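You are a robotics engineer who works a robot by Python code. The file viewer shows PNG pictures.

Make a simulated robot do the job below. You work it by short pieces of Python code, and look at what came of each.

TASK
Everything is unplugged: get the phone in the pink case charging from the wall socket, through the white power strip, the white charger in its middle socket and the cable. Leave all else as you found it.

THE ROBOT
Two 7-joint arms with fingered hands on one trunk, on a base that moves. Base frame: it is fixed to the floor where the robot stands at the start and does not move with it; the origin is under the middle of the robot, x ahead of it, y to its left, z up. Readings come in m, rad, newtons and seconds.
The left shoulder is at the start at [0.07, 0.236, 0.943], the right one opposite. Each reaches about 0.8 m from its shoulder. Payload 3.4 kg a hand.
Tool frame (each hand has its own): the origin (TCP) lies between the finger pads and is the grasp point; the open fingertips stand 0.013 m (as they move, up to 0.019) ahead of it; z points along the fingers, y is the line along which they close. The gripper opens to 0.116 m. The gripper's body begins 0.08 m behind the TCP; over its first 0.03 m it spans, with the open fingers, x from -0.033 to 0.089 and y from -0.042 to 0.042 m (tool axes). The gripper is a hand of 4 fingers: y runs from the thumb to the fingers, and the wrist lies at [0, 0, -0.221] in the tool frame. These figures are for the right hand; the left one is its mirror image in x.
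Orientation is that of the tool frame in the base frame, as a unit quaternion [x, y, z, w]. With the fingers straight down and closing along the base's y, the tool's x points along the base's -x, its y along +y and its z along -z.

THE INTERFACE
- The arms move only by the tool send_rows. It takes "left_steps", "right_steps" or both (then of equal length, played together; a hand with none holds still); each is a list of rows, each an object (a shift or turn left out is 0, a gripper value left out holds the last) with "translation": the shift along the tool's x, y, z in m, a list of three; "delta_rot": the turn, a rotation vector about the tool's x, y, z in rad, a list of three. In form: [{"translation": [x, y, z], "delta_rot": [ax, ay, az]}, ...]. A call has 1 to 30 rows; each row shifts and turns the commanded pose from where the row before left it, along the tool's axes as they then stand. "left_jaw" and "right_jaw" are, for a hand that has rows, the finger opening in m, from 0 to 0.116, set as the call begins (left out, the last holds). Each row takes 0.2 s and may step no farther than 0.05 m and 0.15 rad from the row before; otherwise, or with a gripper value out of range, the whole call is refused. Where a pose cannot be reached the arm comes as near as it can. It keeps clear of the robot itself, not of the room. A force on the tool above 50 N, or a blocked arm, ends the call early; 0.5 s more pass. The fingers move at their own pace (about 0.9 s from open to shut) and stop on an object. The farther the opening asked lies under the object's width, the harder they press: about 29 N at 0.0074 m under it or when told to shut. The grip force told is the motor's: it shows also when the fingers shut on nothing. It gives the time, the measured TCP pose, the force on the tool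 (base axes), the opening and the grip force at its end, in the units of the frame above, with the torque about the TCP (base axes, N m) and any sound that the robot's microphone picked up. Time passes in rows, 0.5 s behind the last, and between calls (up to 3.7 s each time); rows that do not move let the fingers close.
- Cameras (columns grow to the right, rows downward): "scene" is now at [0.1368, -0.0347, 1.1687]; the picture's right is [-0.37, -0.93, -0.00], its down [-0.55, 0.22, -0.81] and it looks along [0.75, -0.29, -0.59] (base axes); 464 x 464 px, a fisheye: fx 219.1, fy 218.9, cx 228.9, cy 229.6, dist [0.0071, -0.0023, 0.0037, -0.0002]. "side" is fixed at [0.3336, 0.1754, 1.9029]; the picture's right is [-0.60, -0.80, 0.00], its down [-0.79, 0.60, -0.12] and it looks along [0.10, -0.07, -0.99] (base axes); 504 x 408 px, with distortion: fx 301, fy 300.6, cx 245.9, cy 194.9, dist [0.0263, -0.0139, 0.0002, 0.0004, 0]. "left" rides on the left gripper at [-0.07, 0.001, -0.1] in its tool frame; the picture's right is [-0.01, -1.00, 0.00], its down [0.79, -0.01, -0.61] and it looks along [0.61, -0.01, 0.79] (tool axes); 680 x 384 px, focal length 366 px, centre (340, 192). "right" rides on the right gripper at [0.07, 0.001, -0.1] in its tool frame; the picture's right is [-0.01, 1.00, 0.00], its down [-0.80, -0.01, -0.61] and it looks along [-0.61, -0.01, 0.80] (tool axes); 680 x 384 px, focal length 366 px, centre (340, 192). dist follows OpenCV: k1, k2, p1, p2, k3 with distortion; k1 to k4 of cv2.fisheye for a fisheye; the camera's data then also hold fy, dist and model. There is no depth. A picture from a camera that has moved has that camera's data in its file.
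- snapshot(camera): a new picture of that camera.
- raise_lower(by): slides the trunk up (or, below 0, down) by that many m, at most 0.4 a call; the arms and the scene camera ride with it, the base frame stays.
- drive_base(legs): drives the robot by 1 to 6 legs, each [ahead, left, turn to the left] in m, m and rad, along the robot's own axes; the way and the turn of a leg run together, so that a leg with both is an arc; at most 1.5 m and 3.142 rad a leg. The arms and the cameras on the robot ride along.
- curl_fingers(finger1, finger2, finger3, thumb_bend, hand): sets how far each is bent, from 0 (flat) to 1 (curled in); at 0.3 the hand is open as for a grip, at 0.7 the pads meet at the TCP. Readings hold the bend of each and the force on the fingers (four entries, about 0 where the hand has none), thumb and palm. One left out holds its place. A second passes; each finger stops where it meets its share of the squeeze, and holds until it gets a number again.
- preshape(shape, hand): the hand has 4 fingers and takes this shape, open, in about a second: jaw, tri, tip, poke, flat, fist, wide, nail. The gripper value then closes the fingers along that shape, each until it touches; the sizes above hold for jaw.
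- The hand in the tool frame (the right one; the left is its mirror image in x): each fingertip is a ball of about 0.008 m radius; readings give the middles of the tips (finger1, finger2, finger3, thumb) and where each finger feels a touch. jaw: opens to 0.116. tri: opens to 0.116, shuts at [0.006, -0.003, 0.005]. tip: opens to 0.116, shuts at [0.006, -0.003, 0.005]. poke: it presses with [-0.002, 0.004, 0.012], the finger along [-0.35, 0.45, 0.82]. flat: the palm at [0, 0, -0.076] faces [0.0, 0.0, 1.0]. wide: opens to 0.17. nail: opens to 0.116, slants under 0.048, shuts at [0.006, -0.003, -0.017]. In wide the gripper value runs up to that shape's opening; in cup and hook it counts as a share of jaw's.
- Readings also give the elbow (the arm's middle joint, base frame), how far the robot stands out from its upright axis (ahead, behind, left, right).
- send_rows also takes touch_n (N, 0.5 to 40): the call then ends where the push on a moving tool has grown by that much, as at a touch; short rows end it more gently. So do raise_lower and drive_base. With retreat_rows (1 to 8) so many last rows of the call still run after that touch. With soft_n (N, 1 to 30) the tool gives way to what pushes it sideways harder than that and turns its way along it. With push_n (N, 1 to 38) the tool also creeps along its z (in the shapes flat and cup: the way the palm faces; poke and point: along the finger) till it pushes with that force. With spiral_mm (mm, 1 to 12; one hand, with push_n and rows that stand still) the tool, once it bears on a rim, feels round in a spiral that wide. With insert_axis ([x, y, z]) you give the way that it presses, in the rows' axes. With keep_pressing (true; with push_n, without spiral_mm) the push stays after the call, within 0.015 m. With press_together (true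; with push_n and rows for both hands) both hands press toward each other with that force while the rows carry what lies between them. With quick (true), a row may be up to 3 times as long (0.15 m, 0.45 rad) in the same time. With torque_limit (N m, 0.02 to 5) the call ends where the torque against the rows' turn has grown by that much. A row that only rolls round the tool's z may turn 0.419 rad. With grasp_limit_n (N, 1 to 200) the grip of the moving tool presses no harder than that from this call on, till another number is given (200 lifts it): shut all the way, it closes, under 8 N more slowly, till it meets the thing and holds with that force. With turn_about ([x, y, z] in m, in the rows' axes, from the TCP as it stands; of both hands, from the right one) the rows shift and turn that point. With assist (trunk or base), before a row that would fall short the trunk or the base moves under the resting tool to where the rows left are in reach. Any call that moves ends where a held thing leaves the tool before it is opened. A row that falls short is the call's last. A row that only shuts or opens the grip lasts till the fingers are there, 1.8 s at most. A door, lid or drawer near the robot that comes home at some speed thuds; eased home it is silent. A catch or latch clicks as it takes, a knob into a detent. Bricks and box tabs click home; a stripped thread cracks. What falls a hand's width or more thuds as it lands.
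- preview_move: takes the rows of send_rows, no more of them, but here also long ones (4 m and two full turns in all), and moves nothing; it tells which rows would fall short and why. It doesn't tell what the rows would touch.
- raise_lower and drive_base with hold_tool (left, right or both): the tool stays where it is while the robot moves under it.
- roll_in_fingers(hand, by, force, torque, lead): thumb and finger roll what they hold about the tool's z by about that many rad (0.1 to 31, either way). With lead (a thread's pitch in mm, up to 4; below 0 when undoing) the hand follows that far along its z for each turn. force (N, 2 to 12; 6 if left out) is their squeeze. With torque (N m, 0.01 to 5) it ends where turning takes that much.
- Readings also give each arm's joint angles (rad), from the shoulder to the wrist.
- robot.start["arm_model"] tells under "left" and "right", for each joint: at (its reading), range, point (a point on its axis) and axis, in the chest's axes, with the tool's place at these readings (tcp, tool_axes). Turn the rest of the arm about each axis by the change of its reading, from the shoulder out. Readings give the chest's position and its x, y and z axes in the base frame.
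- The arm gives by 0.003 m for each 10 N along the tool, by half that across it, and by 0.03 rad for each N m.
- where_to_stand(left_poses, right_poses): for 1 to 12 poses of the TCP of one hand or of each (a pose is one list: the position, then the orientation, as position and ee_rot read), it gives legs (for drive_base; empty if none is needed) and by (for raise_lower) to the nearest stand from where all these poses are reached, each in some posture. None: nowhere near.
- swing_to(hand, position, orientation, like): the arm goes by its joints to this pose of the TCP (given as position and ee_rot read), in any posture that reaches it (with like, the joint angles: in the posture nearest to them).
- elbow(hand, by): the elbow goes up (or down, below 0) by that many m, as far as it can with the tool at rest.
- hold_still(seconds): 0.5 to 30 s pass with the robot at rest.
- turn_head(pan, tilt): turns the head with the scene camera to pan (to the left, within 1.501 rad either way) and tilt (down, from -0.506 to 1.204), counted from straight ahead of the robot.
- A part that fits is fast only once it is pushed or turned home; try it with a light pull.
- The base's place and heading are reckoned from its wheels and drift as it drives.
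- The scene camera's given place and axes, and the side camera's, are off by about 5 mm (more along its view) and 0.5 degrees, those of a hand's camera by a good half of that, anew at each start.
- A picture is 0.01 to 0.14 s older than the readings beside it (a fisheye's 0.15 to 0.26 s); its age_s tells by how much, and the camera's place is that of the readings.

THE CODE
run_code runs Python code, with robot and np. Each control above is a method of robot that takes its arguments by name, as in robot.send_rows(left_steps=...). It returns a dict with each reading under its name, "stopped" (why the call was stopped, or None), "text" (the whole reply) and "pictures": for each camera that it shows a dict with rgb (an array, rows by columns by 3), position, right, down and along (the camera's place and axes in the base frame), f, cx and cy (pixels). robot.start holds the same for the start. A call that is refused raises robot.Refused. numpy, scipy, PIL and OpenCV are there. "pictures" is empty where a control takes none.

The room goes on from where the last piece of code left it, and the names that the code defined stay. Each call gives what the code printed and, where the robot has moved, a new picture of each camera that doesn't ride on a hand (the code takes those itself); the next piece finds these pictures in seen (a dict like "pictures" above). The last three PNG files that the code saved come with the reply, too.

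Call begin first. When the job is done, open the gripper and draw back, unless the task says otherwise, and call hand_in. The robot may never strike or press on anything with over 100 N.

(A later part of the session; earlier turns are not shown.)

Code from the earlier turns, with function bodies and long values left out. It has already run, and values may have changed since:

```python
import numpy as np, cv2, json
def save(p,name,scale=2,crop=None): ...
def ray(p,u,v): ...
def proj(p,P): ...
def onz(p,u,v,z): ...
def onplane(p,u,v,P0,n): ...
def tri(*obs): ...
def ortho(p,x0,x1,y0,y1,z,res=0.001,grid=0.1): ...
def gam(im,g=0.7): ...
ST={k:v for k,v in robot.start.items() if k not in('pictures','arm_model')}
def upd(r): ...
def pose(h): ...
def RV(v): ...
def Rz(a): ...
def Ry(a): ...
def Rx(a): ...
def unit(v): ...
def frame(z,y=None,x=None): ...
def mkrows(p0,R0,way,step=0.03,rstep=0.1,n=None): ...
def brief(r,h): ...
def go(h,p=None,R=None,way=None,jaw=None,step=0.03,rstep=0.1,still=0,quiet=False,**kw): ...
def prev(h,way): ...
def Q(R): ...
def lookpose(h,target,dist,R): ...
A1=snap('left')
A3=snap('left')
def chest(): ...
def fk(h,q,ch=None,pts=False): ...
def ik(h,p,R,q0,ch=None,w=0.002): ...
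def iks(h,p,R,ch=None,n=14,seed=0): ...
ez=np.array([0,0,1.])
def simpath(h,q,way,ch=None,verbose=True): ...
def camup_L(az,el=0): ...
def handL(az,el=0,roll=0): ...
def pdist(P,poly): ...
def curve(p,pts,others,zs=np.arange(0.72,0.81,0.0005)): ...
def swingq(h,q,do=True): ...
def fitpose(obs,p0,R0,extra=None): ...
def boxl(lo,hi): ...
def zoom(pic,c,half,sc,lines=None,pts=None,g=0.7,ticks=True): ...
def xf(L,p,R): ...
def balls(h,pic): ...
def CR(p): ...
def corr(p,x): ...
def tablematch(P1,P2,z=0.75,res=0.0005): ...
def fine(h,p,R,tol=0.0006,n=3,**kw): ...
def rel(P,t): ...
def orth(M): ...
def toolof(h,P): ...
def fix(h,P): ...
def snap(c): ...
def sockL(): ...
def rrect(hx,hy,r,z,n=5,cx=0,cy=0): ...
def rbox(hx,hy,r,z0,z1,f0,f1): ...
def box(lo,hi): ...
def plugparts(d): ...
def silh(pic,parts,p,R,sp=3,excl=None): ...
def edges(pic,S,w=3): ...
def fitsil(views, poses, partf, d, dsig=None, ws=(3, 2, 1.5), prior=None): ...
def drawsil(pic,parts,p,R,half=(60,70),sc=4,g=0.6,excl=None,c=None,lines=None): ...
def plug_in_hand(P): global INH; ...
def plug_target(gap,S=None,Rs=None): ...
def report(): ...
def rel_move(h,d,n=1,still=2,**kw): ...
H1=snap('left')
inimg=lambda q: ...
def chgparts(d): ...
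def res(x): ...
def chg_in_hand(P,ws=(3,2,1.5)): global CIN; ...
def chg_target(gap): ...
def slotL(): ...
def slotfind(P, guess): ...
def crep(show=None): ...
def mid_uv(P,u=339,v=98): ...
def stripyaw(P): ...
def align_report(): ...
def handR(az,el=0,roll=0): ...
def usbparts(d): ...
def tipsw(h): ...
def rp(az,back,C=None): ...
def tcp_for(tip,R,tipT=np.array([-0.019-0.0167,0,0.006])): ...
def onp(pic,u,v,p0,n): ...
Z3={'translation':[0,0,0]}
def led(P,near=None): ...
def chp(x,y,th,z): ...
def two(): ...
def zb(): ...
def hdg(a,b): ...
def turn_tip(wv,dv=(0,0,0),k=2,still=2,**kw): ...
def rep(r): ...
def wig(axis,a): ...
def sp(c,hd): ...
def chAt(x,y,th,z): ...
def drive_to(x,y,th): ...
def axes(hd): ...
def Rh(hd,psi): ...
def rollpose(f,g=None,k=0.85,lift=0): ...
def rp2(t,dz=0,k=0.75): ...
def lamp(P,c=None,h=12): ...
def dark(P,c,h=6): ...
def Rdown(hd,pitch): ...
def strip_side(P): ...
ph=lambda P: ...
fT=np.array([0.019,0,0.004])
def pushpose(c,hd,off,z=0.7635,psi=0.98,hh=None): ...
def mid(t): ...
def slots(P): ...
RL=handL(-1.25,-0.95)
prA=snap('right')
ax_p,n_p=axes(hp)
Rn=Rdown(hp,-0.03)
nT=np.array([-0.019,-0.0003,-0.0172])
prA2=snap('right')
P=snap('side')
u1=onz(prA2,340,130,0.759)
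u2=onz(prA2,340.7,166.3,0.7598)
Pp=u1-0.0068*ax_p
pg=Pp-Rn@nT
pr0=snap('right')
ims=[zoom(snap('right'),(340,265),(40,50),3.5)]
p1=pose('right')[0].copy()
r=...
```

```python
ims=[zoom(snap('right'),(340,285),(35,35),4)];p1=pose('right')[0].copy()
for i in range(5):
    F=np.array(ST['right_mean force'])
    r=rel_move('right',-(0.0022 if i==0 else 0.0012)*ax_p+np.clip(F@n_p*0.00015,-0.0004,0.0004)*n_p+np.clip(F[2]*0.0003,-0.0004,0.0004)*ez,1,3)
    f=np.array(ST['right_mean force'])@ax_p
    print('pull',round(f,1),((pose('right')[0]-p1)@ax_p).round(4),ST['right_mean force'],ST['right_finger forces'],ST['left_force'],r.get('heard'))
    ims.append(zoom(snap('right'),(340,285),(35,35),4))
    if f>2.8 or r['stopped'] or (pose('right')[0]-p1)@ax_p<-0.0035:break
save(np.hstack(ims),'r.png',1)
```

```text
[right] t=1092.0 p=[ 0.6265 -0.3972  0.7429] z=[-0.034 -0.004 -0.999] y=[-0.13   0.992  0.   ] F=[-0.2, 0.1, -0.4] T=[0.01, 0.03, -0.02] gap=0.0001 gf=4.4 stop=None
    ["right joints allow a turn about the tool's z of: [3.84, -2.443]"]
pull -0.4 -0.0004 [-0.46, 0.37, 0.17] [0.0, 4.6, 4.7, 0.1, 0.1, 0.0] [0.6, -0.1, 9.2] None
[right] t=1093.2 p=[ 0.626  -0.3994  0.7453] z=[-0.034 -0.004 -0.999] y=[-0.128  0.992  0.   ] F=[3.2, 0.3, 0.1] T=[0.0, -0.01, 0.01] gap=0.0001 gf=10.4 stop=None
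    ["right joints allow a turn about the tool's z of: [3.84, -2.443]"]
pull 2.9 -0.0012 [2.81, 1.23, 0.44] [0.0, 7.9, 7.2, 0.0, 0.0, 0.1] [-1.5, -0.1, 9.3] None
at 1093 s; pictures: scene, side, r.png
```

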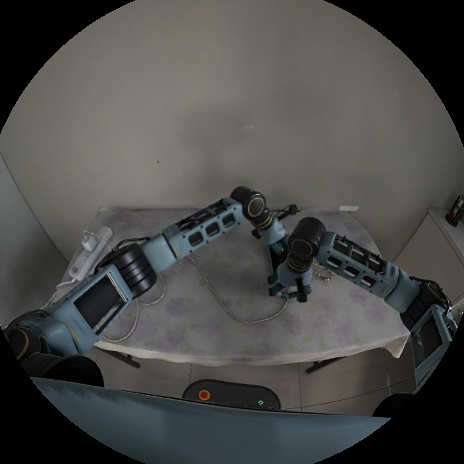

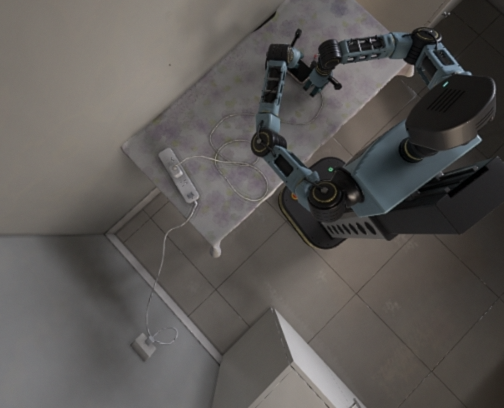

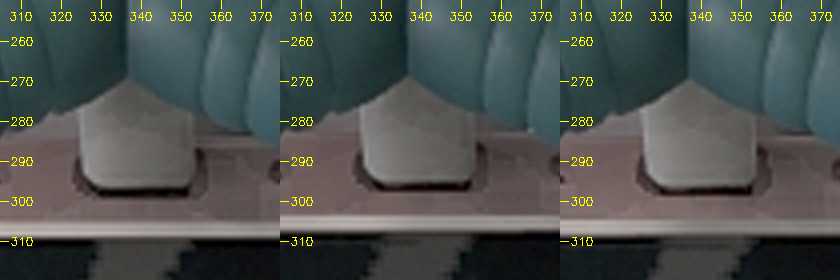

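```python
r=rel_move('right',0.003*ax_p+0.0002*n_p,1,2);print(ST['right_mean force'])
r=upd(robot.send_rows(right_steps=[Z3]*3,right_jaw=0.026))
r=rel_move('right',-0.002*ax_p+0.02*ez,4,0)
r=rel_move('left',[0,0,0.03],6,0)
r=go('right',np.array([0.6478,-0.3962,0.7994]),Rdown(0.122,-0.03),jaw=0.05,still=3)
prA3=snap('right')
save(np.hstack([zoom(prA,(341,145),(35,45),8),zoom(prA3,(341,145),(35,45),8)]),'r.png',1);save(gam(prA3['rgb'],0.8),'r2.png',1.5)
P=snap('side');save(zoom(P,(195,190),(50,55),8),'s.png',1)
```

```text
[right] t=1094.3 p=[ 0.6275 -0.3984  0.7441] z=[-0.034 -0.004 -0.999] y=[-0.13   0.992  0.   ] F=[-2.7, -0.5, 0.9] T=[-0.01, -0.05, -0.04] gap=0.0001 gf=10.2 stop=None
    ["right joints allow a turn about the tool's z of: [3.84, -2.443]"]
[-3.6, -0.48, 0.95]
[right] t=1096.9 p=[ 0.6268 -0.3989  0.7653] z=[-0.032 -0.006 -0.999] y=[-0.13   0.992 -0.002] F=[0.2, -0.6, 0.0] T=[0.02, -0.01, 0.0] gap=0.0258 gf=0.1 stop=None
    ["right joints allow a turn about the tool's z of: [3.665, -2.443]"]
[left] t=1098.6 p=[ 0.7723 -0.388   0.8113] z=[ 0.183 -0.556 -0.811] y=[ 0.949  0.315 -0.002] F=[-0.6, 0.3, 0.9] T=[0.0, -0.02, 0.01] gap=0.0 gf=14.6 stop=None
    ["left joints allow a turn about the tool's z of: [4.189, -1.92]"]
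[right] t=1099.6 p=[ 0.6473 -0.3961  0.7991] z=[-0.026 -0.004 -1.   ] y=[-0.124  0.992 -0.   ] F=[0.3, -0.4, 0.1] T=[0.01, 0.01, -0.01] gap=0.0495 gf=0.0 stop=None
    ["right joints allow a turn about the tool's z of: [3.665, -2.443]"]
at 1100 s; pictures: scene, side, r.png, r2.png, s.png
```

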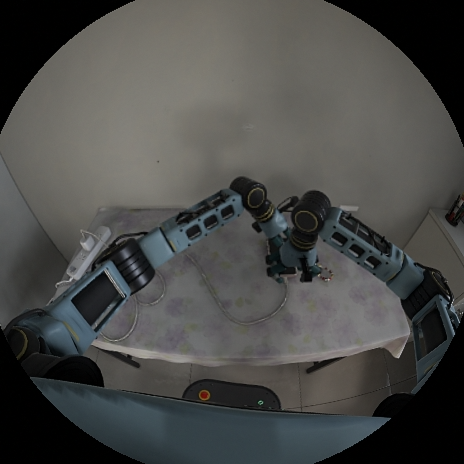

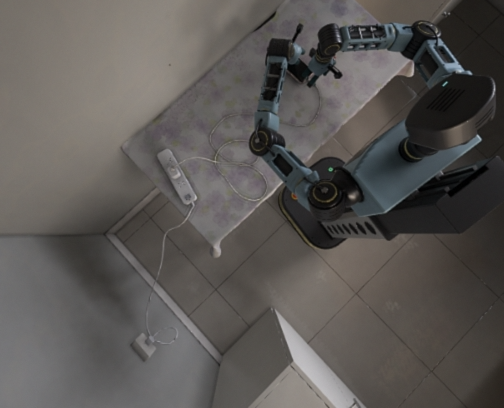

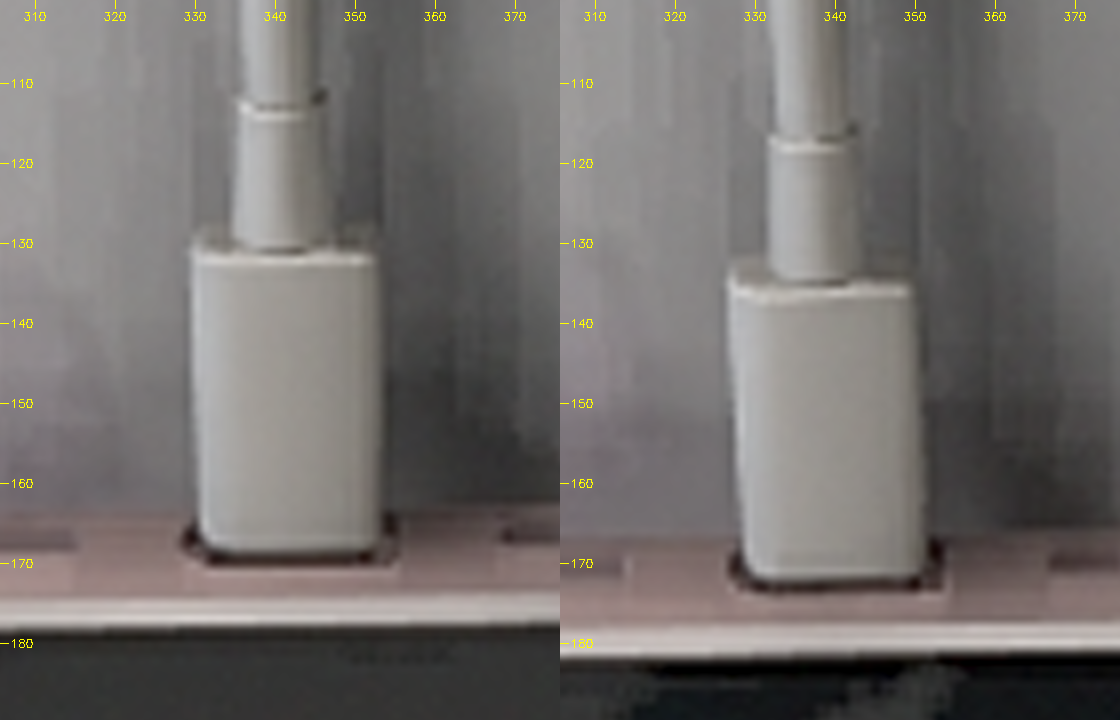

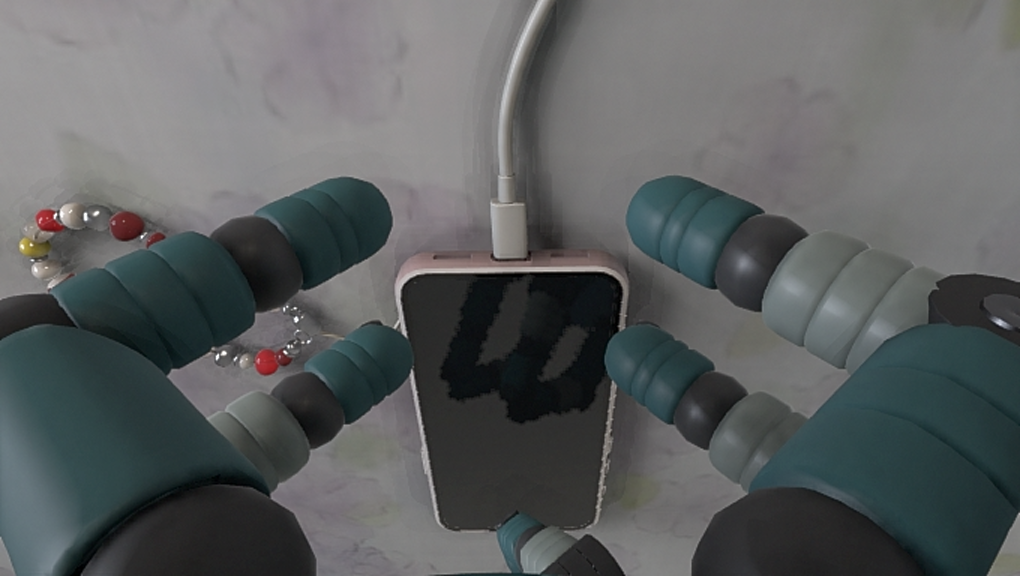

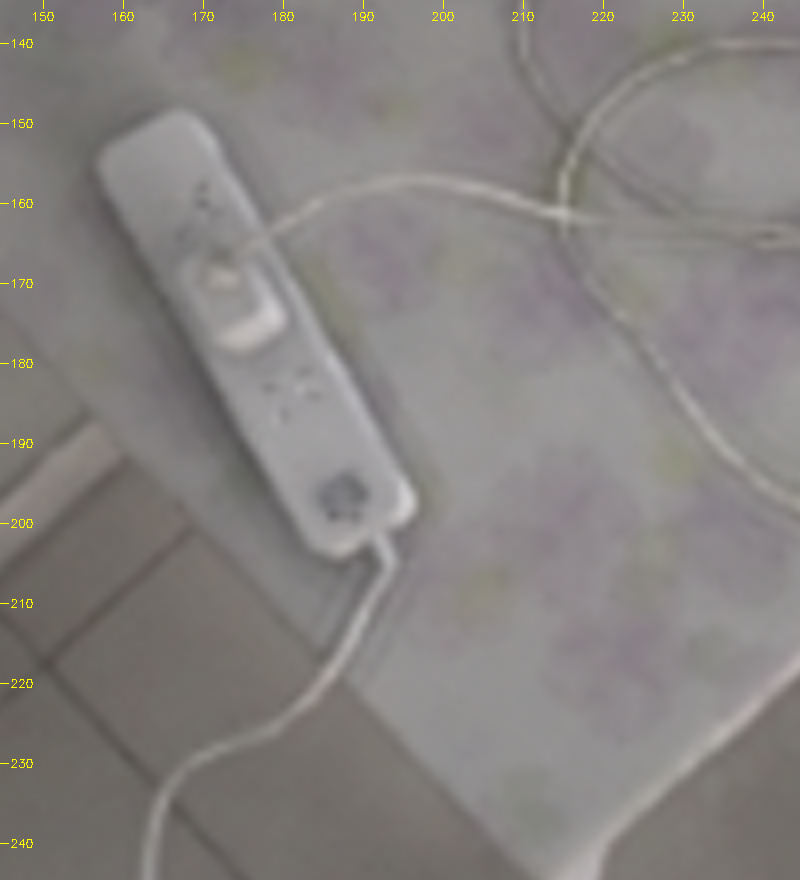

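```python
way=[(np.array([0.765,-0.36,0.87]),RL),(np.array([0.74,-0.18,0.95]),handL(-1.25,-0.85)),(np.array([0.68,0.02,0.995]),handL(-1.3,-0.75))]
simpath('left',ST['left_joint angles'],way)
r=go('left',way=way);print(ST['left_joint angles'],ST['left_elbow'],tipsw('left')[:,2].min())
r=go('right',np.array([0.60,-0.48,0.90]),Rdown(0.2,0.15),jaw=0.10)
r=upd(robot.drive_base(legs=[drive_to(0.18,-0.075,0.115)])); print(r['stopped'],ST['robot x, y, heading'],ST['chest position'])
brief(r,'left');brief(r,'right')
r=upd(robot.curl_fingers(hand='left',finger1=0.73,thumb_bend=0.72,finger2=0.46,finger3=0.46));print(ST['left_fingertips'])
P=snap('side');save(zoom(P,(195,190),(50,55),8),'s.png',1)
c1=onz(P,162,151.5,0.78);c2=onz(P,190.5,201.5,0.78);print(c1,c2,hdg(c2,c1),(c1+c2)/2)
cS=((c1+c2)/2)[:2]+np.array([0.002,-0.007]);hS=hdg(c2,c1)
def pushpose(c,hd,off,z=0.7635,psi=0.98,hh=None):
    a,n=axes(hd);R=Rh(hd if hh is None else hh,psi);Pt=np.array([c[0],c[1],z])-0.046*a+n*(0.0275+0.008+off);return Pt-R@fT,R
way=[(np.array([0.62,0.33,0.96]),Rh(0.2,0.8)),pushpose(cS,hS,0.035,0.85,0.9,0.05),pushpose(cS,hS,0.025,0.79,hh=0.0)]
simpath('left',ST['left_joint angles'],way);prev('left',way)
```

```text
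[ 1.12  0.2  -0.97  1.32  1.2  -1.3   1.22] margin 0.6 err 0.0 elbow [ 0.52 -0.02  0.97]
[ 0.98  0.68 -0.62  1.69  1.49 -1.48  1.09] margin 0.52 err 0.0 elbow [0.47 0.11 0.97]
[ 0.67  1.13 -0.16  1.63  1.93 -1.67  0.68] margin 0.34 err 0.0 elbow [0.37 0.19 1.  ]
[left] t=1104.4 p=[0.6801 0.018  0.9943] z=[ 0.195 -0.708 -0.678] y=[ 0.964  0.266 -0.   ] F=[-0.3, -0.1, -0.9] T=[0.01, 0.01, -0.01] gap=0.0 gf=14.9 stop=None
    ["left joints allow a turn about the tool's z of: [3.665, -2.443]"]
[0.71, 1.22, -0.281, 1.641, 2.025, -1.578, 0.644] [0.3581, 0.2005, 1.0163] 0.9774861050350103
[right] t=1105.9 p=[ 0.5998 -0.4802  0.899 ] z=[ 0.146  0.027 -0.989] y=[-0.197  0.98  -0.003] F=[-1.4, 0.7, 0.4] T=[0.01, -0.03, 0.01] gap=0.0986 gf=0.1 stop=None
    ["right joints allow a turn about the tool's z of: [3.665, -2.269]"]
None [0.1653, -0.0785, 0.107] [0.1696, -0.0785, 1.0767]
[left] t=1108.0 p=[0.6107 0.2834 0.9932] z=[ 0.283 -0.68  -0.676] y=[0.924 0.382 0.002] F=[0.1, -0.1, -0.5] T=[-0.04, -0.02, 0.01] gap=0.0 gf=15.2 stop=None
[right] t=1108.0 p=[ 0.5934 -0.2204  0.8988] z=[ 0.142  0.044 -0.989] y=[-0.318  0.948 -0.004] F=[-0.3, 0.5, -0.3] T=[-0.01, 0.03, 0.01] gap=0.0986 gf=0.2 stop=None
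[[-0.0187, 0.0065, 0.004], [0.0189, 0.0225, 0.0059], [0.0192, -0.0265, 0.0072], [-0.0183, -0.0066, 0.005]]
[0.7685 0.2497 0.78  ] [0.5472 0.2746 0.78  ] -0.1120090247308245 [0.6579 0.2622 0.78  ]
[ 0.89  1.06 -0.4   1.28  1.91 -1.84  0.31] margin 0.17 err 0.0001 elbow [0.31 0.41 1.01]
[ 0.8   0.92 -0.43  1.06  1.86 -1.85 -0.02] margin 0.16 err 0.0001 elbow [0.33 0.39 0.97]
[ 0.77  0.81 -0.45  0.86  1.83 -1.86 -0.22] margin 0.15 err 0.0001 elbow [0.34 0.37 0.95]
4 every row is in reach
left fingertips at the last pose, as now bent (base frame): [[0.628, 0.299, 0.822], [0.644, 0.319, 0.789], [0.595, 0.318, 0.789], [0.614, 0.299, 0.822]]
at 1109 s; pictures: scene, side, s.png
```

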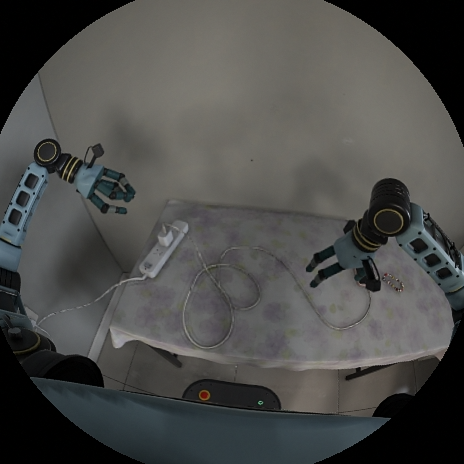

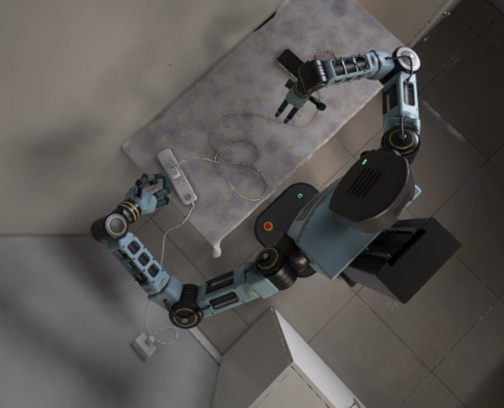

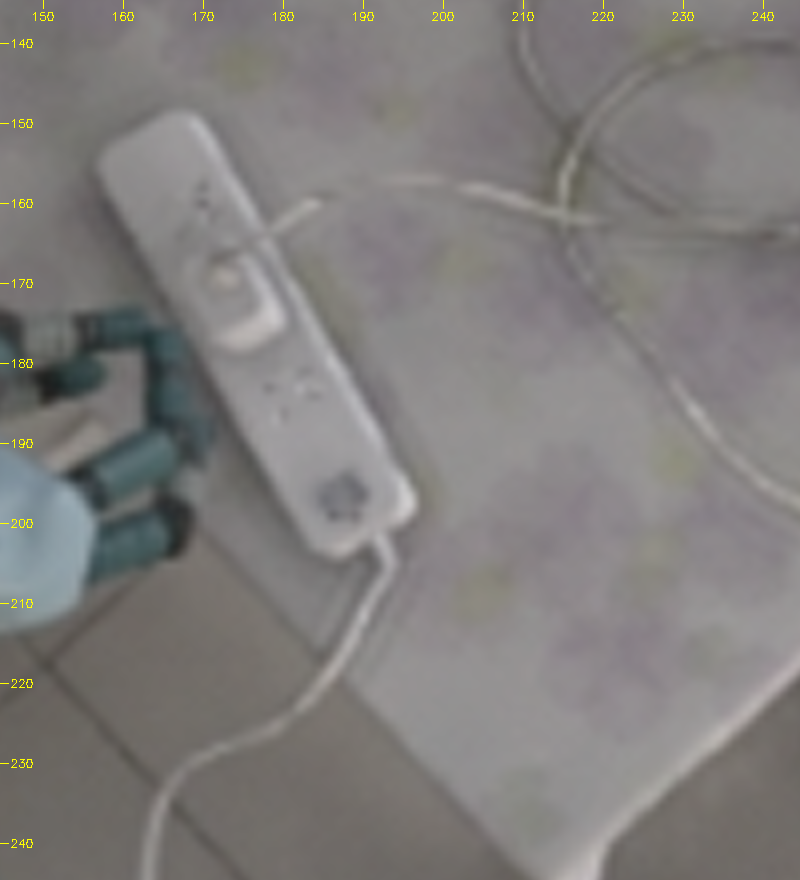

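```python
r=upd(robot.curl_fingers(hand='left',finger2=0.45,finger3=0.45));print(ST['left_fingertips'],ST['left_bend'])
r=go('left',way=way,still=2);print(ST['left_fingertips'],tipsw('left'))
pl=snap('left');save(gam(pl['rgb'],0.8),'l.png',1.5);print(led(pl))
```

```text
[[-0.019, 0.0063, 0.0035], [0.0191, 0.0422, 0.005], [0.0194, -0.0428, 0.0053], [-0.0183, -0.0066, 0.005]] [0.71, 0.47, 0.46, 0.71]
[left] t=1112.7 p=[0.6203 0.3133 0.8082] z=[ 0.004 -0.829 -0.559] y=[1.    0.004 0.001] F=[0.6, -0.4, 0.8] T=[0.0, 0.01, 0.02] gap=0.0 gf=0.1 stop=None
    ["left joints allow a turn about the tool's z of: [2.793, -3.316]"]
[[-0.019, 0.0063, 0.0035], [0.0193, 0.0434, 0.0051], [0.0184, -0.044, 0.0043], [-0.0183, -0.0066, 0.005]] [[0.6266 0.2998 0.822 ]
 [0.6637 0.32   0.7894]
 [0.5763 0.3198 0.7905]
 [0.6137 0.2989 0.8206]]
(array([476.89,  89.89]), array([0.5602, 0.2648, 0.781 ]), 46, array([49., 11., 10.]))
at 1113 s; pictures: scene, side, l.png
```

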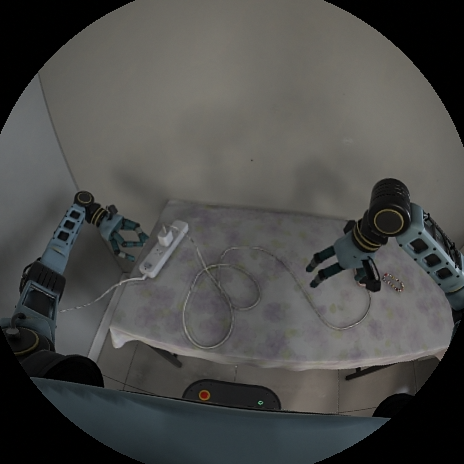

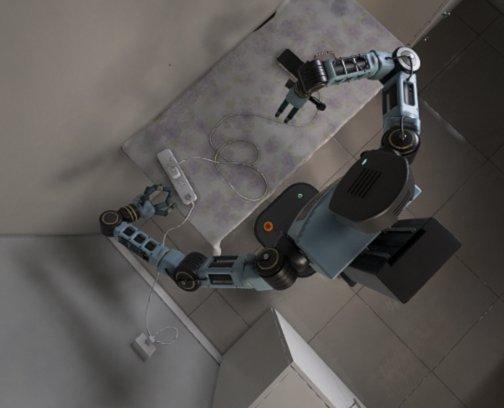

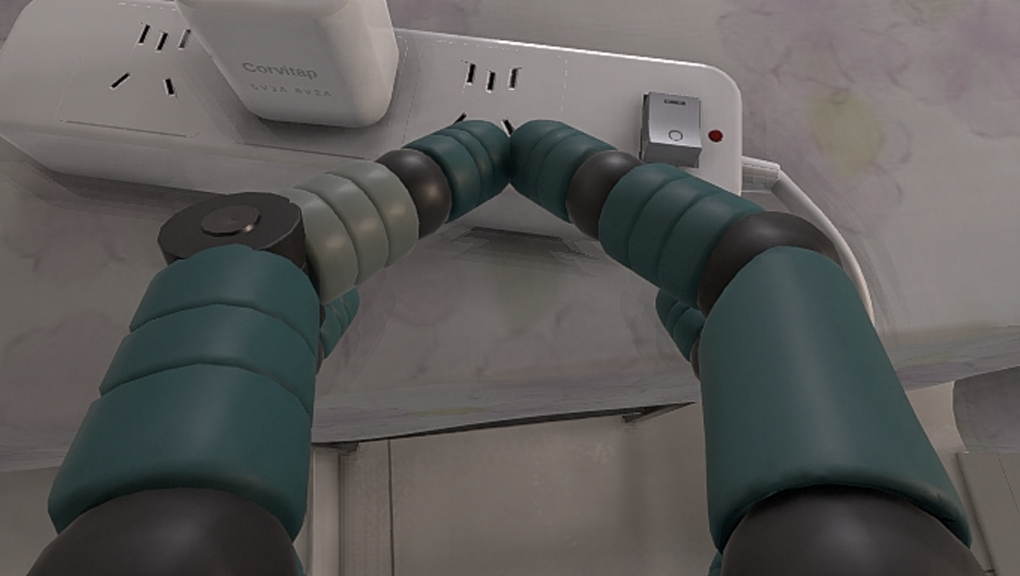

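```python
cS=np.array([0.664,0.253]);hS=-0.112
r=go('left',way=[pushpose(cS,hS,0.017,0.772,hh=0.0),pushpose(cS,hS,0.014,hh=0.0)],step=0.006,still=1)
cE=np.array([0.655,0.209]);hE=0.15
def mid(t): return pushpose(cS+t*(cE-cS),hS+t*(hE-hS),0.0,hh=max(0.0,hS+t*(hE-hS)))
r=go('left',way=[mid(t) for t in (0.0,0.3,0.6,1.0)],step=0.003,rstep=0.02,still=3)
print(ST['left_mean force'],ST['left_finger forces'])
pl=snap('left');print(led(pl));ims=[gam(pl['rgb'],0.8)]
a,n=axes(hE)
for i in range(4):
    r=rel_move('left',0.006*n+0.001*ez,5,3)
    pl=snap('left');print(ST['left_mean force'],ST['left_finger forces'],led(pl))
ims.append(gam(pl['rgb'],0.8));save(np.hstack(ims),'l.png',1)
```

```text
[left] t=1114.4 p=[0.6244 0.3009 0.7798] z=[-0.004 -0.829 -0.559] y=[ 1.    -0.005 -0.001] F=[-0.3, -0.6, -0.2] T=[-0.02, -0.04, -0.01] gap=0.0 gf=0.0 stop=None
    ["left joints allow a turn about the tool's z of: [2.618, -3.316]"]
[left] t=1120.6 p=[0.6058 0.2297 0.7835] z=[ 0.118 -0.823 -0.556] y=[ 0.989  0.147 -0.007] F=[-1.4, 0.7, 0.1] T=[0.02, 0.02, -0.08] gap=0.0 gf=1.0 stop=None
    ["left joints allow a turn about the tool's z of: [3.142, -2.967]"]
[-0.01, 1.39, 0.27] [0.1, 0.1, 1.7, 0.0, 0.0, 0.0]
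(array([503.18,  92.2 ]), array([0.5514, 0.1905, 0.781 ]), 71, array([53., 14., 12.]))
[left] t=1122.5 p=[0.6039 0.236  0.7854] z=[ 0.124 -0.825 -0.552] y=[ 0.988  0.151 -0.005] F=[0.5, -1.0, -1.0] T=[0.0, -0.03, -0.03] gap=0.0 gf=0.1 stop=None
    ["left joints allow a turn about the tool's z of: [2.967, -2.967]"]
[-0.02, -0.05, -0.18] [0.0, 0.0, 0.0, 0.0, 0.0, 0.0] (array([504.69,  95.79]), array([0.5488, 0.1953, 0.781 ]), 70, array([53., 13., 12.]))
[left] t=1124.2 p=[0.6037 0.2418 0.7856] z=[ 0.124 -0.825 -0.552] y=[ 0.988  0.151 -0.005] F=[-0.3, 0.3, -1.1] T=[0.01, -0.01, 0.0] gap=0.0 gf=0.1 stop=None
    ["left joints allow a turn about the tool's z of: [2.967, -2.967]"]
[0.19, -0.06, -0.02] [0.1, 0.0, 0.0, 0.0, 0.0, 0.0] (array([502.1 ,  82.32]), array([0.5486, 0.1967, 0.781 ]), 62, array([52., 13., 11.]))
[left] t=1125.9 p=[0.6024 0.2464 0.7865] z=[ 0.124 -0.825 -0.552] y=[ 0.988  0.151 -0.005] F=[-1.0, -0.1, -0.3] T=[-0.01, -0.01, -0.02] gap=0.0 gf=0.1 stop=None
    ["left joints allow a turn about the tool's z of: [2.967, -2.967]"]
[0.01, -0.06, -0.11] [0.0, 0.1, 0.1, 0.0, 0.0, 0.1] (array([498.58,  72.97]), array([0.5485, 0.1953, 0.781 ]), 62, array([50., 13., 11.]))
[left] t=1127.6 p=[0.6021 0.2525 0.7879] z=[ 0.124 -0.825 -0.552] y=[ 0.988  0.151 -0.005] F=[-0.1, 0.3, -0.1] T=[-0.02, 0.01, -0.03] gap=0.0 gf=0.0 stop=None
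    ["left joints allow a turn about the tool's z of: [2.967, -3.142]"]
[-0.24, 0.3, 0.21] [0.1, 0.0, 0.0, 0.0, 0.0, 0.0] (array([496.02,  61.36]), array([0.5495, 0.1956, 0.781 ]), 59, array([53., 14., 14.]))
at 1128 s; pictures: scene, side, l.png
```

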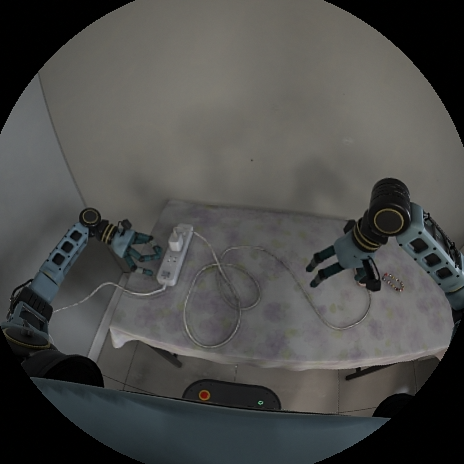

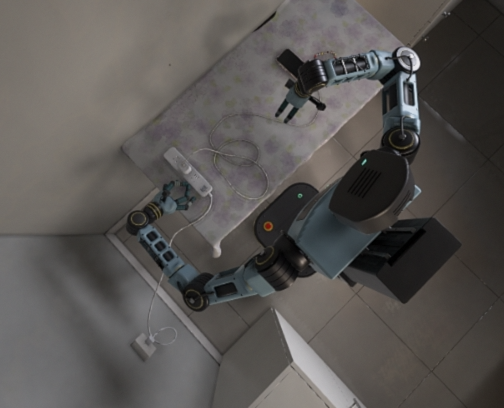

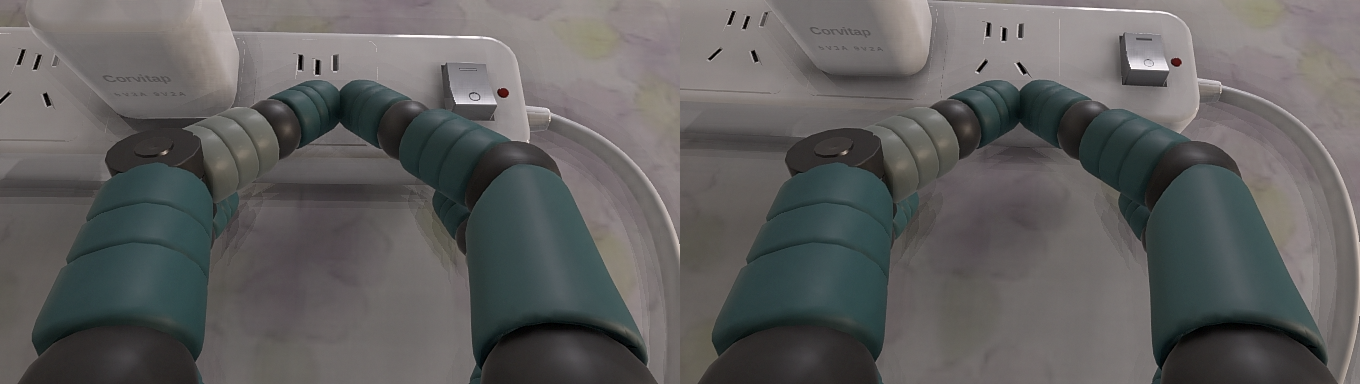

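```python
r=rel_move('left',0.02*n+0.025*ez,4,0)
r=upd(robot.curl_fingers(hand='left',finger1=0.3,thumb_bend=0.3,finger2=0.3,finger3=0.3))
r=go('left',np.array([0.635,0.295,0.845]),Rh(0.25,1.35),still=2)
pl=snap('left');print(led(pl));save(gam(pl['rgb'],0.8),'l.png',1.8)
out=[];seenid=set()
def walk(name,v,d=0):
    if isinstance(v,dict):
        if 'rgb' in v and hasattr(v['rgb'],'shape'):
            if id(v['rgb']) in seenid or v['rgb'].shape[:2]!=(384,680):return
            seenid.add(id(v['rgb']))
            try:L=led(v)
            except Exception:return
            if L is not None and 12<L[2]<400 and 0.48<L[1][0]<0.6 and 0.12<L[1][1]<0.33:
                u,w=int(L[0][0]),int(L[0][1]);rad=int(np.sqrt(L[2]))+4
                pt=v['rgb'][max(0,w-rad):w+rad,max(0,u-rad):u+rad].reshape(-1,3).astype(float)
                wh=np.percentile(pt,70,axis=0);core=np.median(v['rgb'][w:w+2,u:u+2].reshape(-1,3),axis=0)
                out.append((name,L[1][:2],L[2],core,wh.round(0),round(core[0]/wh[0],2)))
        elif d<2:
            for k,x in list(v.items()):walk(f'{name}.{k}',x,d+1)
    elif isinstance(v,(list,tuple)) and d<2 and len(v)<50:
        for i,x in enumerate(v):walk(f'{name}[{i}]',x,d+1)
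for k,v in list(globals().items()):
    if not k.startswith('__'):walk(k,v)
for o in out:print(o)
```

```text
[left] t=1128.9 p=[0.5977 0.2724 0.8125] z=[ 0.124 -0.825 -0.552] y=[ 0.988  0.151 -0.005] F=[-0.2, -0.3, 0.7] T=[-0.01, 0.02, 0.01] gap=0.0 gf=0.0 stop=None
    ["left joints allow a turn about the tool's z of: [2.967, -2.967]"]
[left] t=1131.6 p=[0.6353 0.2947 0.8478] z=[ 0.24  -0.945 -0.224] y=[0.969 0.245 0.002] F=[0.3, 0.3, 0.0] T=[-0.02, 0.04, 0.01] gap=0.116 gf=0.1 stop=None
    ["left joints allow a turn about the tool's z of: [2.967, -3.142]"]
(array([518.5 , 153.39]), array([0.549 , 0.1956, 0.781 ]), 18, array([48., 20., 20.]))
('A1', array([0.5484, 0.172 ]), 22, array([51.5, 10. ,  8. ]), array([124., 117., 118.]), np.float64(0.42))
('A2', array([0.5733, 0.3156]), 48, array([49. ,  4.5,  3.5]), array([116., 111., 111.]), np.float64(0.42))
('A3', array([0.5492, 0.1722]), 81, array([52. , 10.5,  9. ]), array([115., 109., 109.]), np.float64(0.45))
('pl', array([0.549 , 0.1956]), 18, array([53.5, 18. , 18. ]), array([147., 140., 140.]), np.float64(0.36))
('views[0][0]', array([0.5444, 0.1717]), 39, array([59.5, 10.5,  7.5]), array([131., 124., 124.]), np.float64(0.45))
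('H1', array([0.5361, 0.2242]), 22, array([47.5,  9. ,  7. ]), array([122., 115., 116.]), np.float64(0.39))
('H2', array([0.5391, 0.2222]), 24, array([52.5,  7. ,  5.5]), array([131., 124., 125.]), np.float64(0.4))
('J1', array([0.5367, 0.2243]), 27, array([63.5, 25. , 25. ]), array([140., 134., 136.]), np.float64(0.45))
('K1', array([0.5399, 0.2342]), 29, array([60.5, 18. , 17. ]), array([138., 131., 132.]), np.float64(0.44))
at 1132 s; pictures: scene, side, l.png
```

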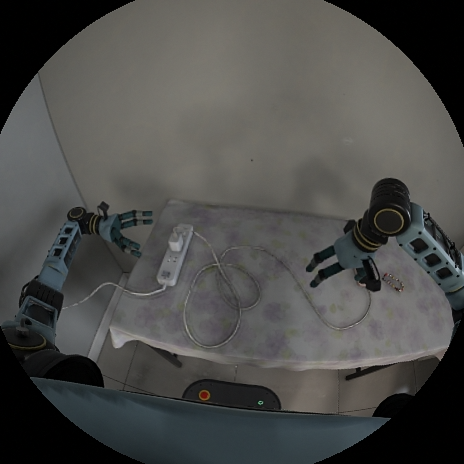

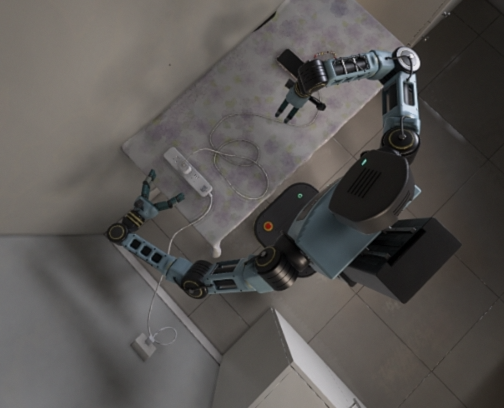

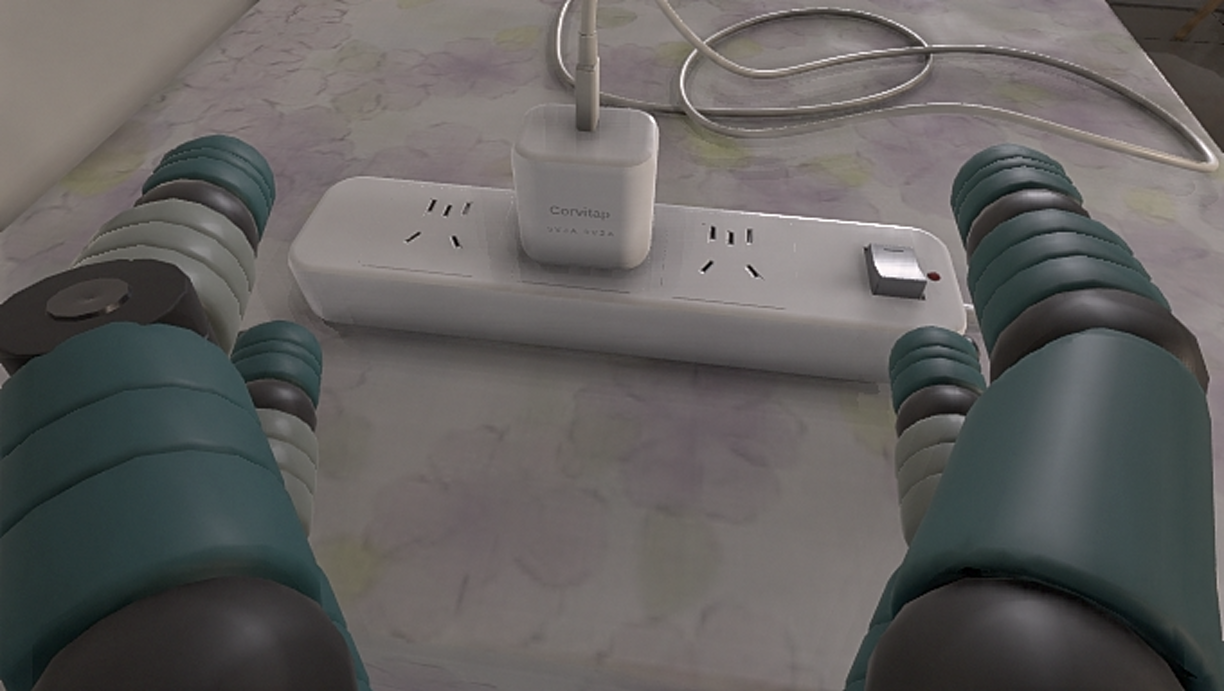

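```python
ims=[]
for Pq in (A1,A3,H1,pl):
    L=led(Pq);ims.append(zoom(Pq,L[0],(45,40),3.3,ticks=False))
save(np.hstack(ims),'a.png',1)
r=go('left',np.array([0.648,0.255,0.845]),Rh(0.14,1.5),step=0.01,still=2)
pl=snap('left');save(gam(pl['rgb'],0.8),'l.png',1.5);c=proj(pl,np.array([0.661,0.203,0.812]))[0];save(zoom(pl,c,(80,95),5),'b.png',1)
```

```text
[left] t=1133.8 p=[0.6513 0.2564 0.8435] z=[ 0.134 -0.988 -0.073] y=[ 0.991  0.135 -0.   ] F=[-0.4, 0.7, 0.0] T=[0.01, 0.02, -0.02] gap=0.1168 gf=0.1 stop=None
    ["left joints allow a turn about the tool's z of: [2.793, -3.316]"]
at 1134 s; pictures: scene, side, a.png, l.png, b.png
```

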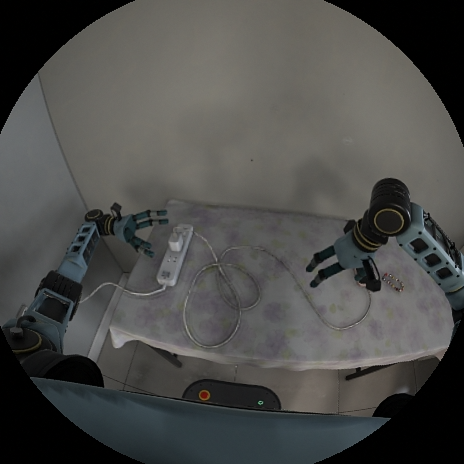

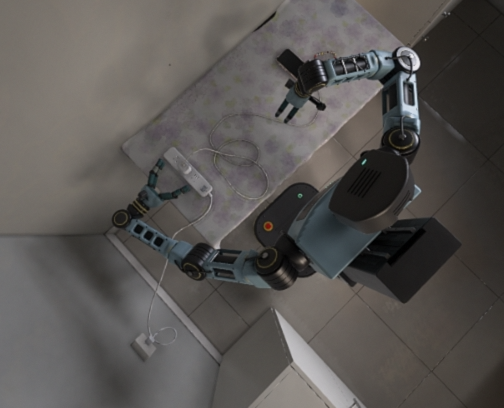

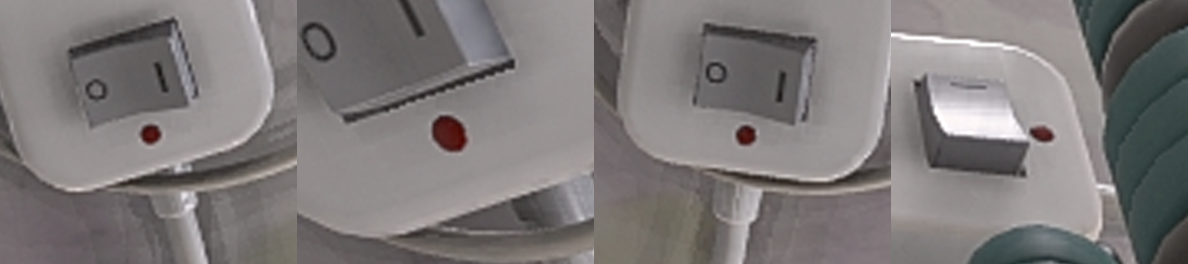

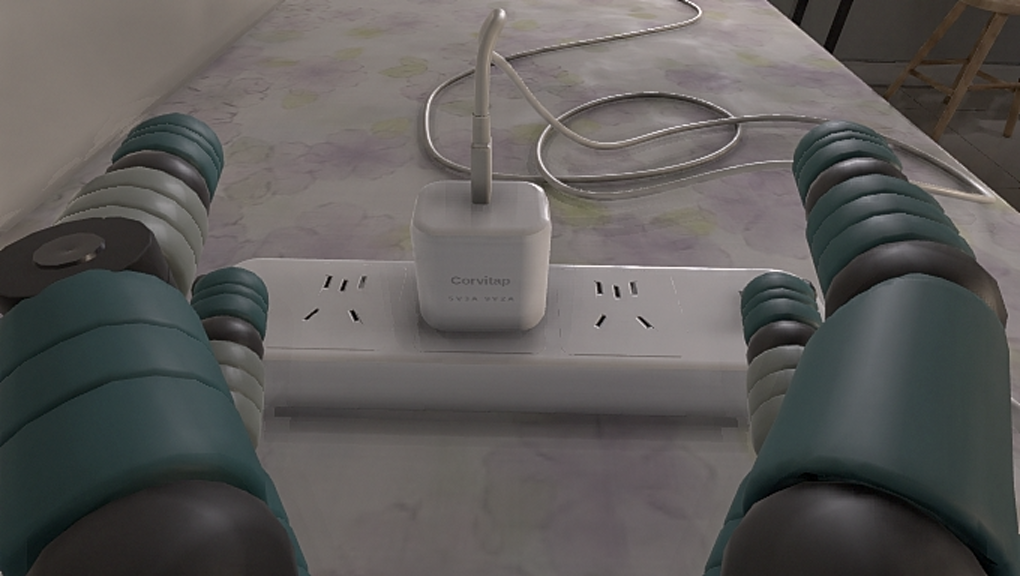

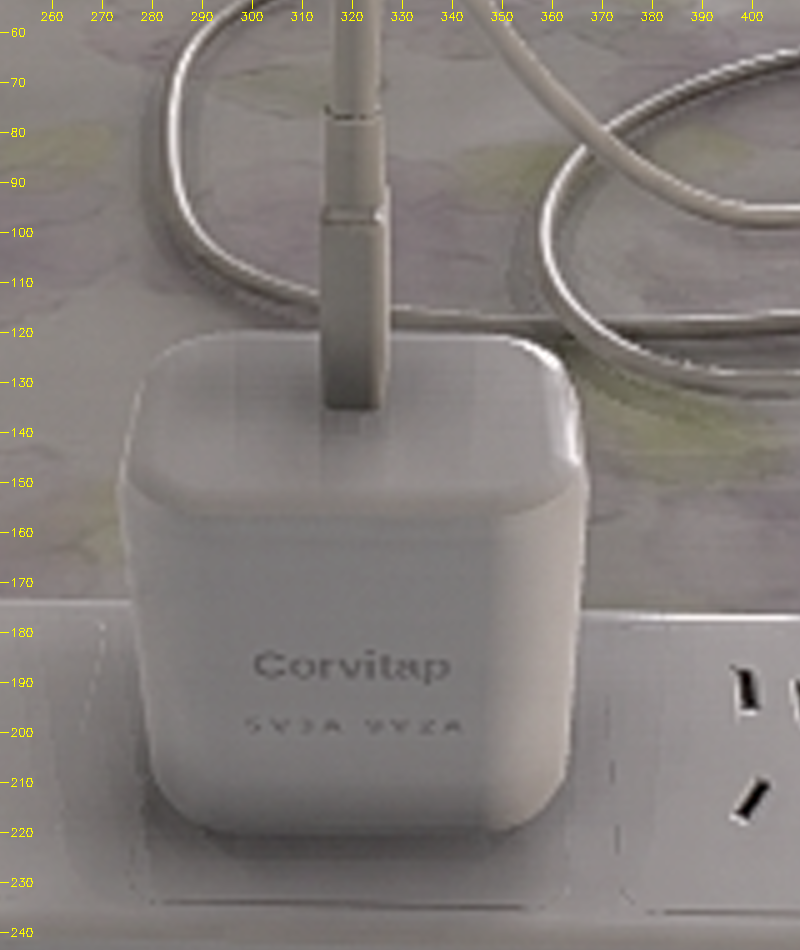

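```python
b=onz(pl,320,135,0.8195);print(b)
s1=onz(pl,300,234,0.7795);s2=onz(pl,410,236,0.7795);hs=hdg(s2,s1);print(hs)
a,n=axes(hs);Pu=b-0.0055*n;Pu[2]=0.8335
Ru=Rh(hs,1.42);uT=np.array([0.019,0,0.005])
r=upd(robot.curl_fingers(hand='left',finger2=0.55,finger3=0.55))
r=go('left',Pu+0.025*n+0.004*ez-Ru@uT,Ru,step=0.01,still=1)
r=go('left',Pu-Ru@uT,Ru,step=0.005,still=3);print(tipsw('left'),Pu,ST['left_mean force'])
pl0=snap('left');save(gam(pl0['rgb'],0.8),'l.png',1.5)
```

```text
[0.6664 0.2022 0.8195]
0.12748460542170315
[left] t=1136.7 p=[0.6625 0.2225 0.8572] z=[ 0.128 -0.981 -0.148] y=[ 0.991  0.13  -0.002] F=[0.5, 0.8, -0.3] T=[0.03, 0.01, 0.02] gap=0.1168 gf=0.0 stop=None
    ["left joints allow a turn about the tool's z of: [2.967, -3.142]"]
[left] t=1138.4 p=[0.6682 0.2017 0.8533] z=[ 0.131 -0.981 -0.146] y=[0.991 0.132 0.002] F=[0.0, 0.8, 0.9] T=[0.02, 0.01, -0.03] gap=0.1168 gf=0.0 stop=None
    ["left joints allow a turn about the tool's z of: [2.967, -3.142]"]
[[0.7347 0.2022 0.8714]
 [0.698  0.2039 0.8336]
 [0.6387 0.1961 0.834 ]
 [0.6032 0.1857 0.8714]] [0.6671 0.1967 0.8335] [0.08, -0.43, -0.33]
at 1138 s; pictures: scene, side, l.png
```

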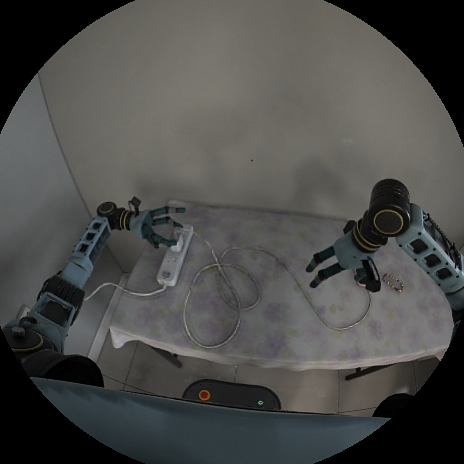

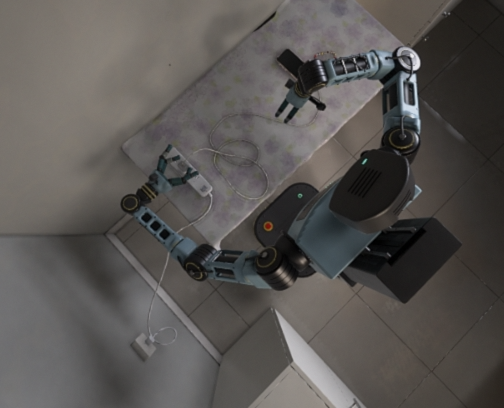

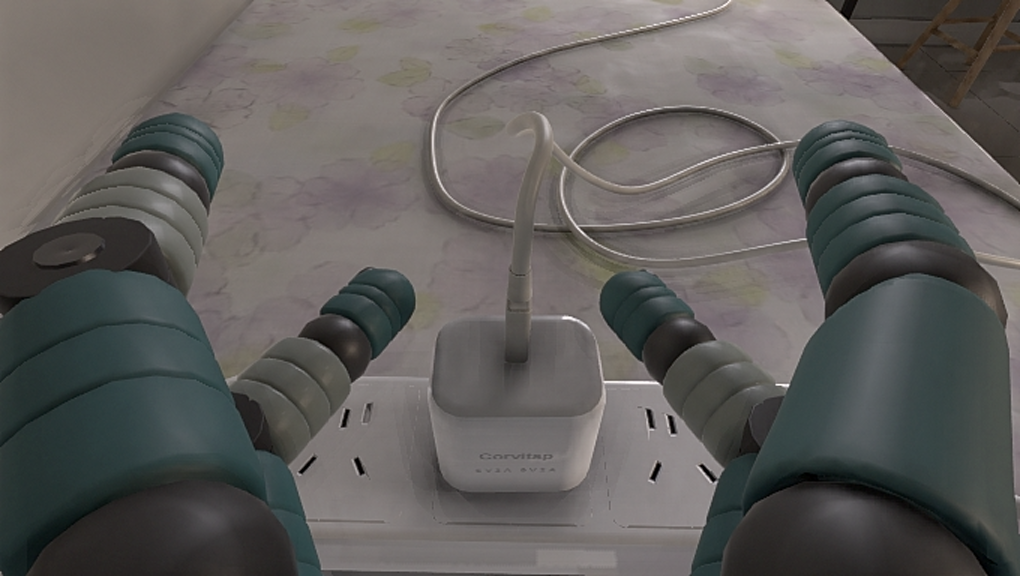

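```python
B=tri((pl,320,135),(pl0,344.7,241.3));T=tri((pl,320.3,97.5),(pl0,345.3,207.3));print(B,T)
Pu=B[0]+0.68*(T[0]-B[0])-0.0052*n;print(Pu)
uT=np.array([0.019,0,0.0055])
r=go('left',Pu-Ru@uT,Ru,step=0.003,still=3);print(tipsw('left')[1:3].mean(0),ST['left_mean force'])
pl1=snap('left');save(zoom(pl1,(340,215),(90,70),5,pts=[Pu,pose('left')[0]+pose('left')[1]@uT]),'l.png',1)
```

```text
(array([0.6642, 0.2105, 0.8252]), [0.0006, 0.0006]) (array([0.664 , 0.2103, 0.8434]), [0.0002, 0.0002])
[0.6647 0.2052 0.8376]
[left] t=1139.9 p=[0.6646 0.2084 0.857 ] z=[ 0.121 -0.98  -0.156] y=[0.993 0.122 0.002] F=[0.4, 0.8, 0.3] T=[0.02, 0.02, 0.01] gap=0.1168 gf=0.1 stop=None
    ["left joints allow a turn about the tool's z of: [2.967, -3.142]"]
[0.6647 0.2069 0.8375] [-0.05, 0.17, 0.18]
at 1140 s; pictures: scene, side, l.png
```

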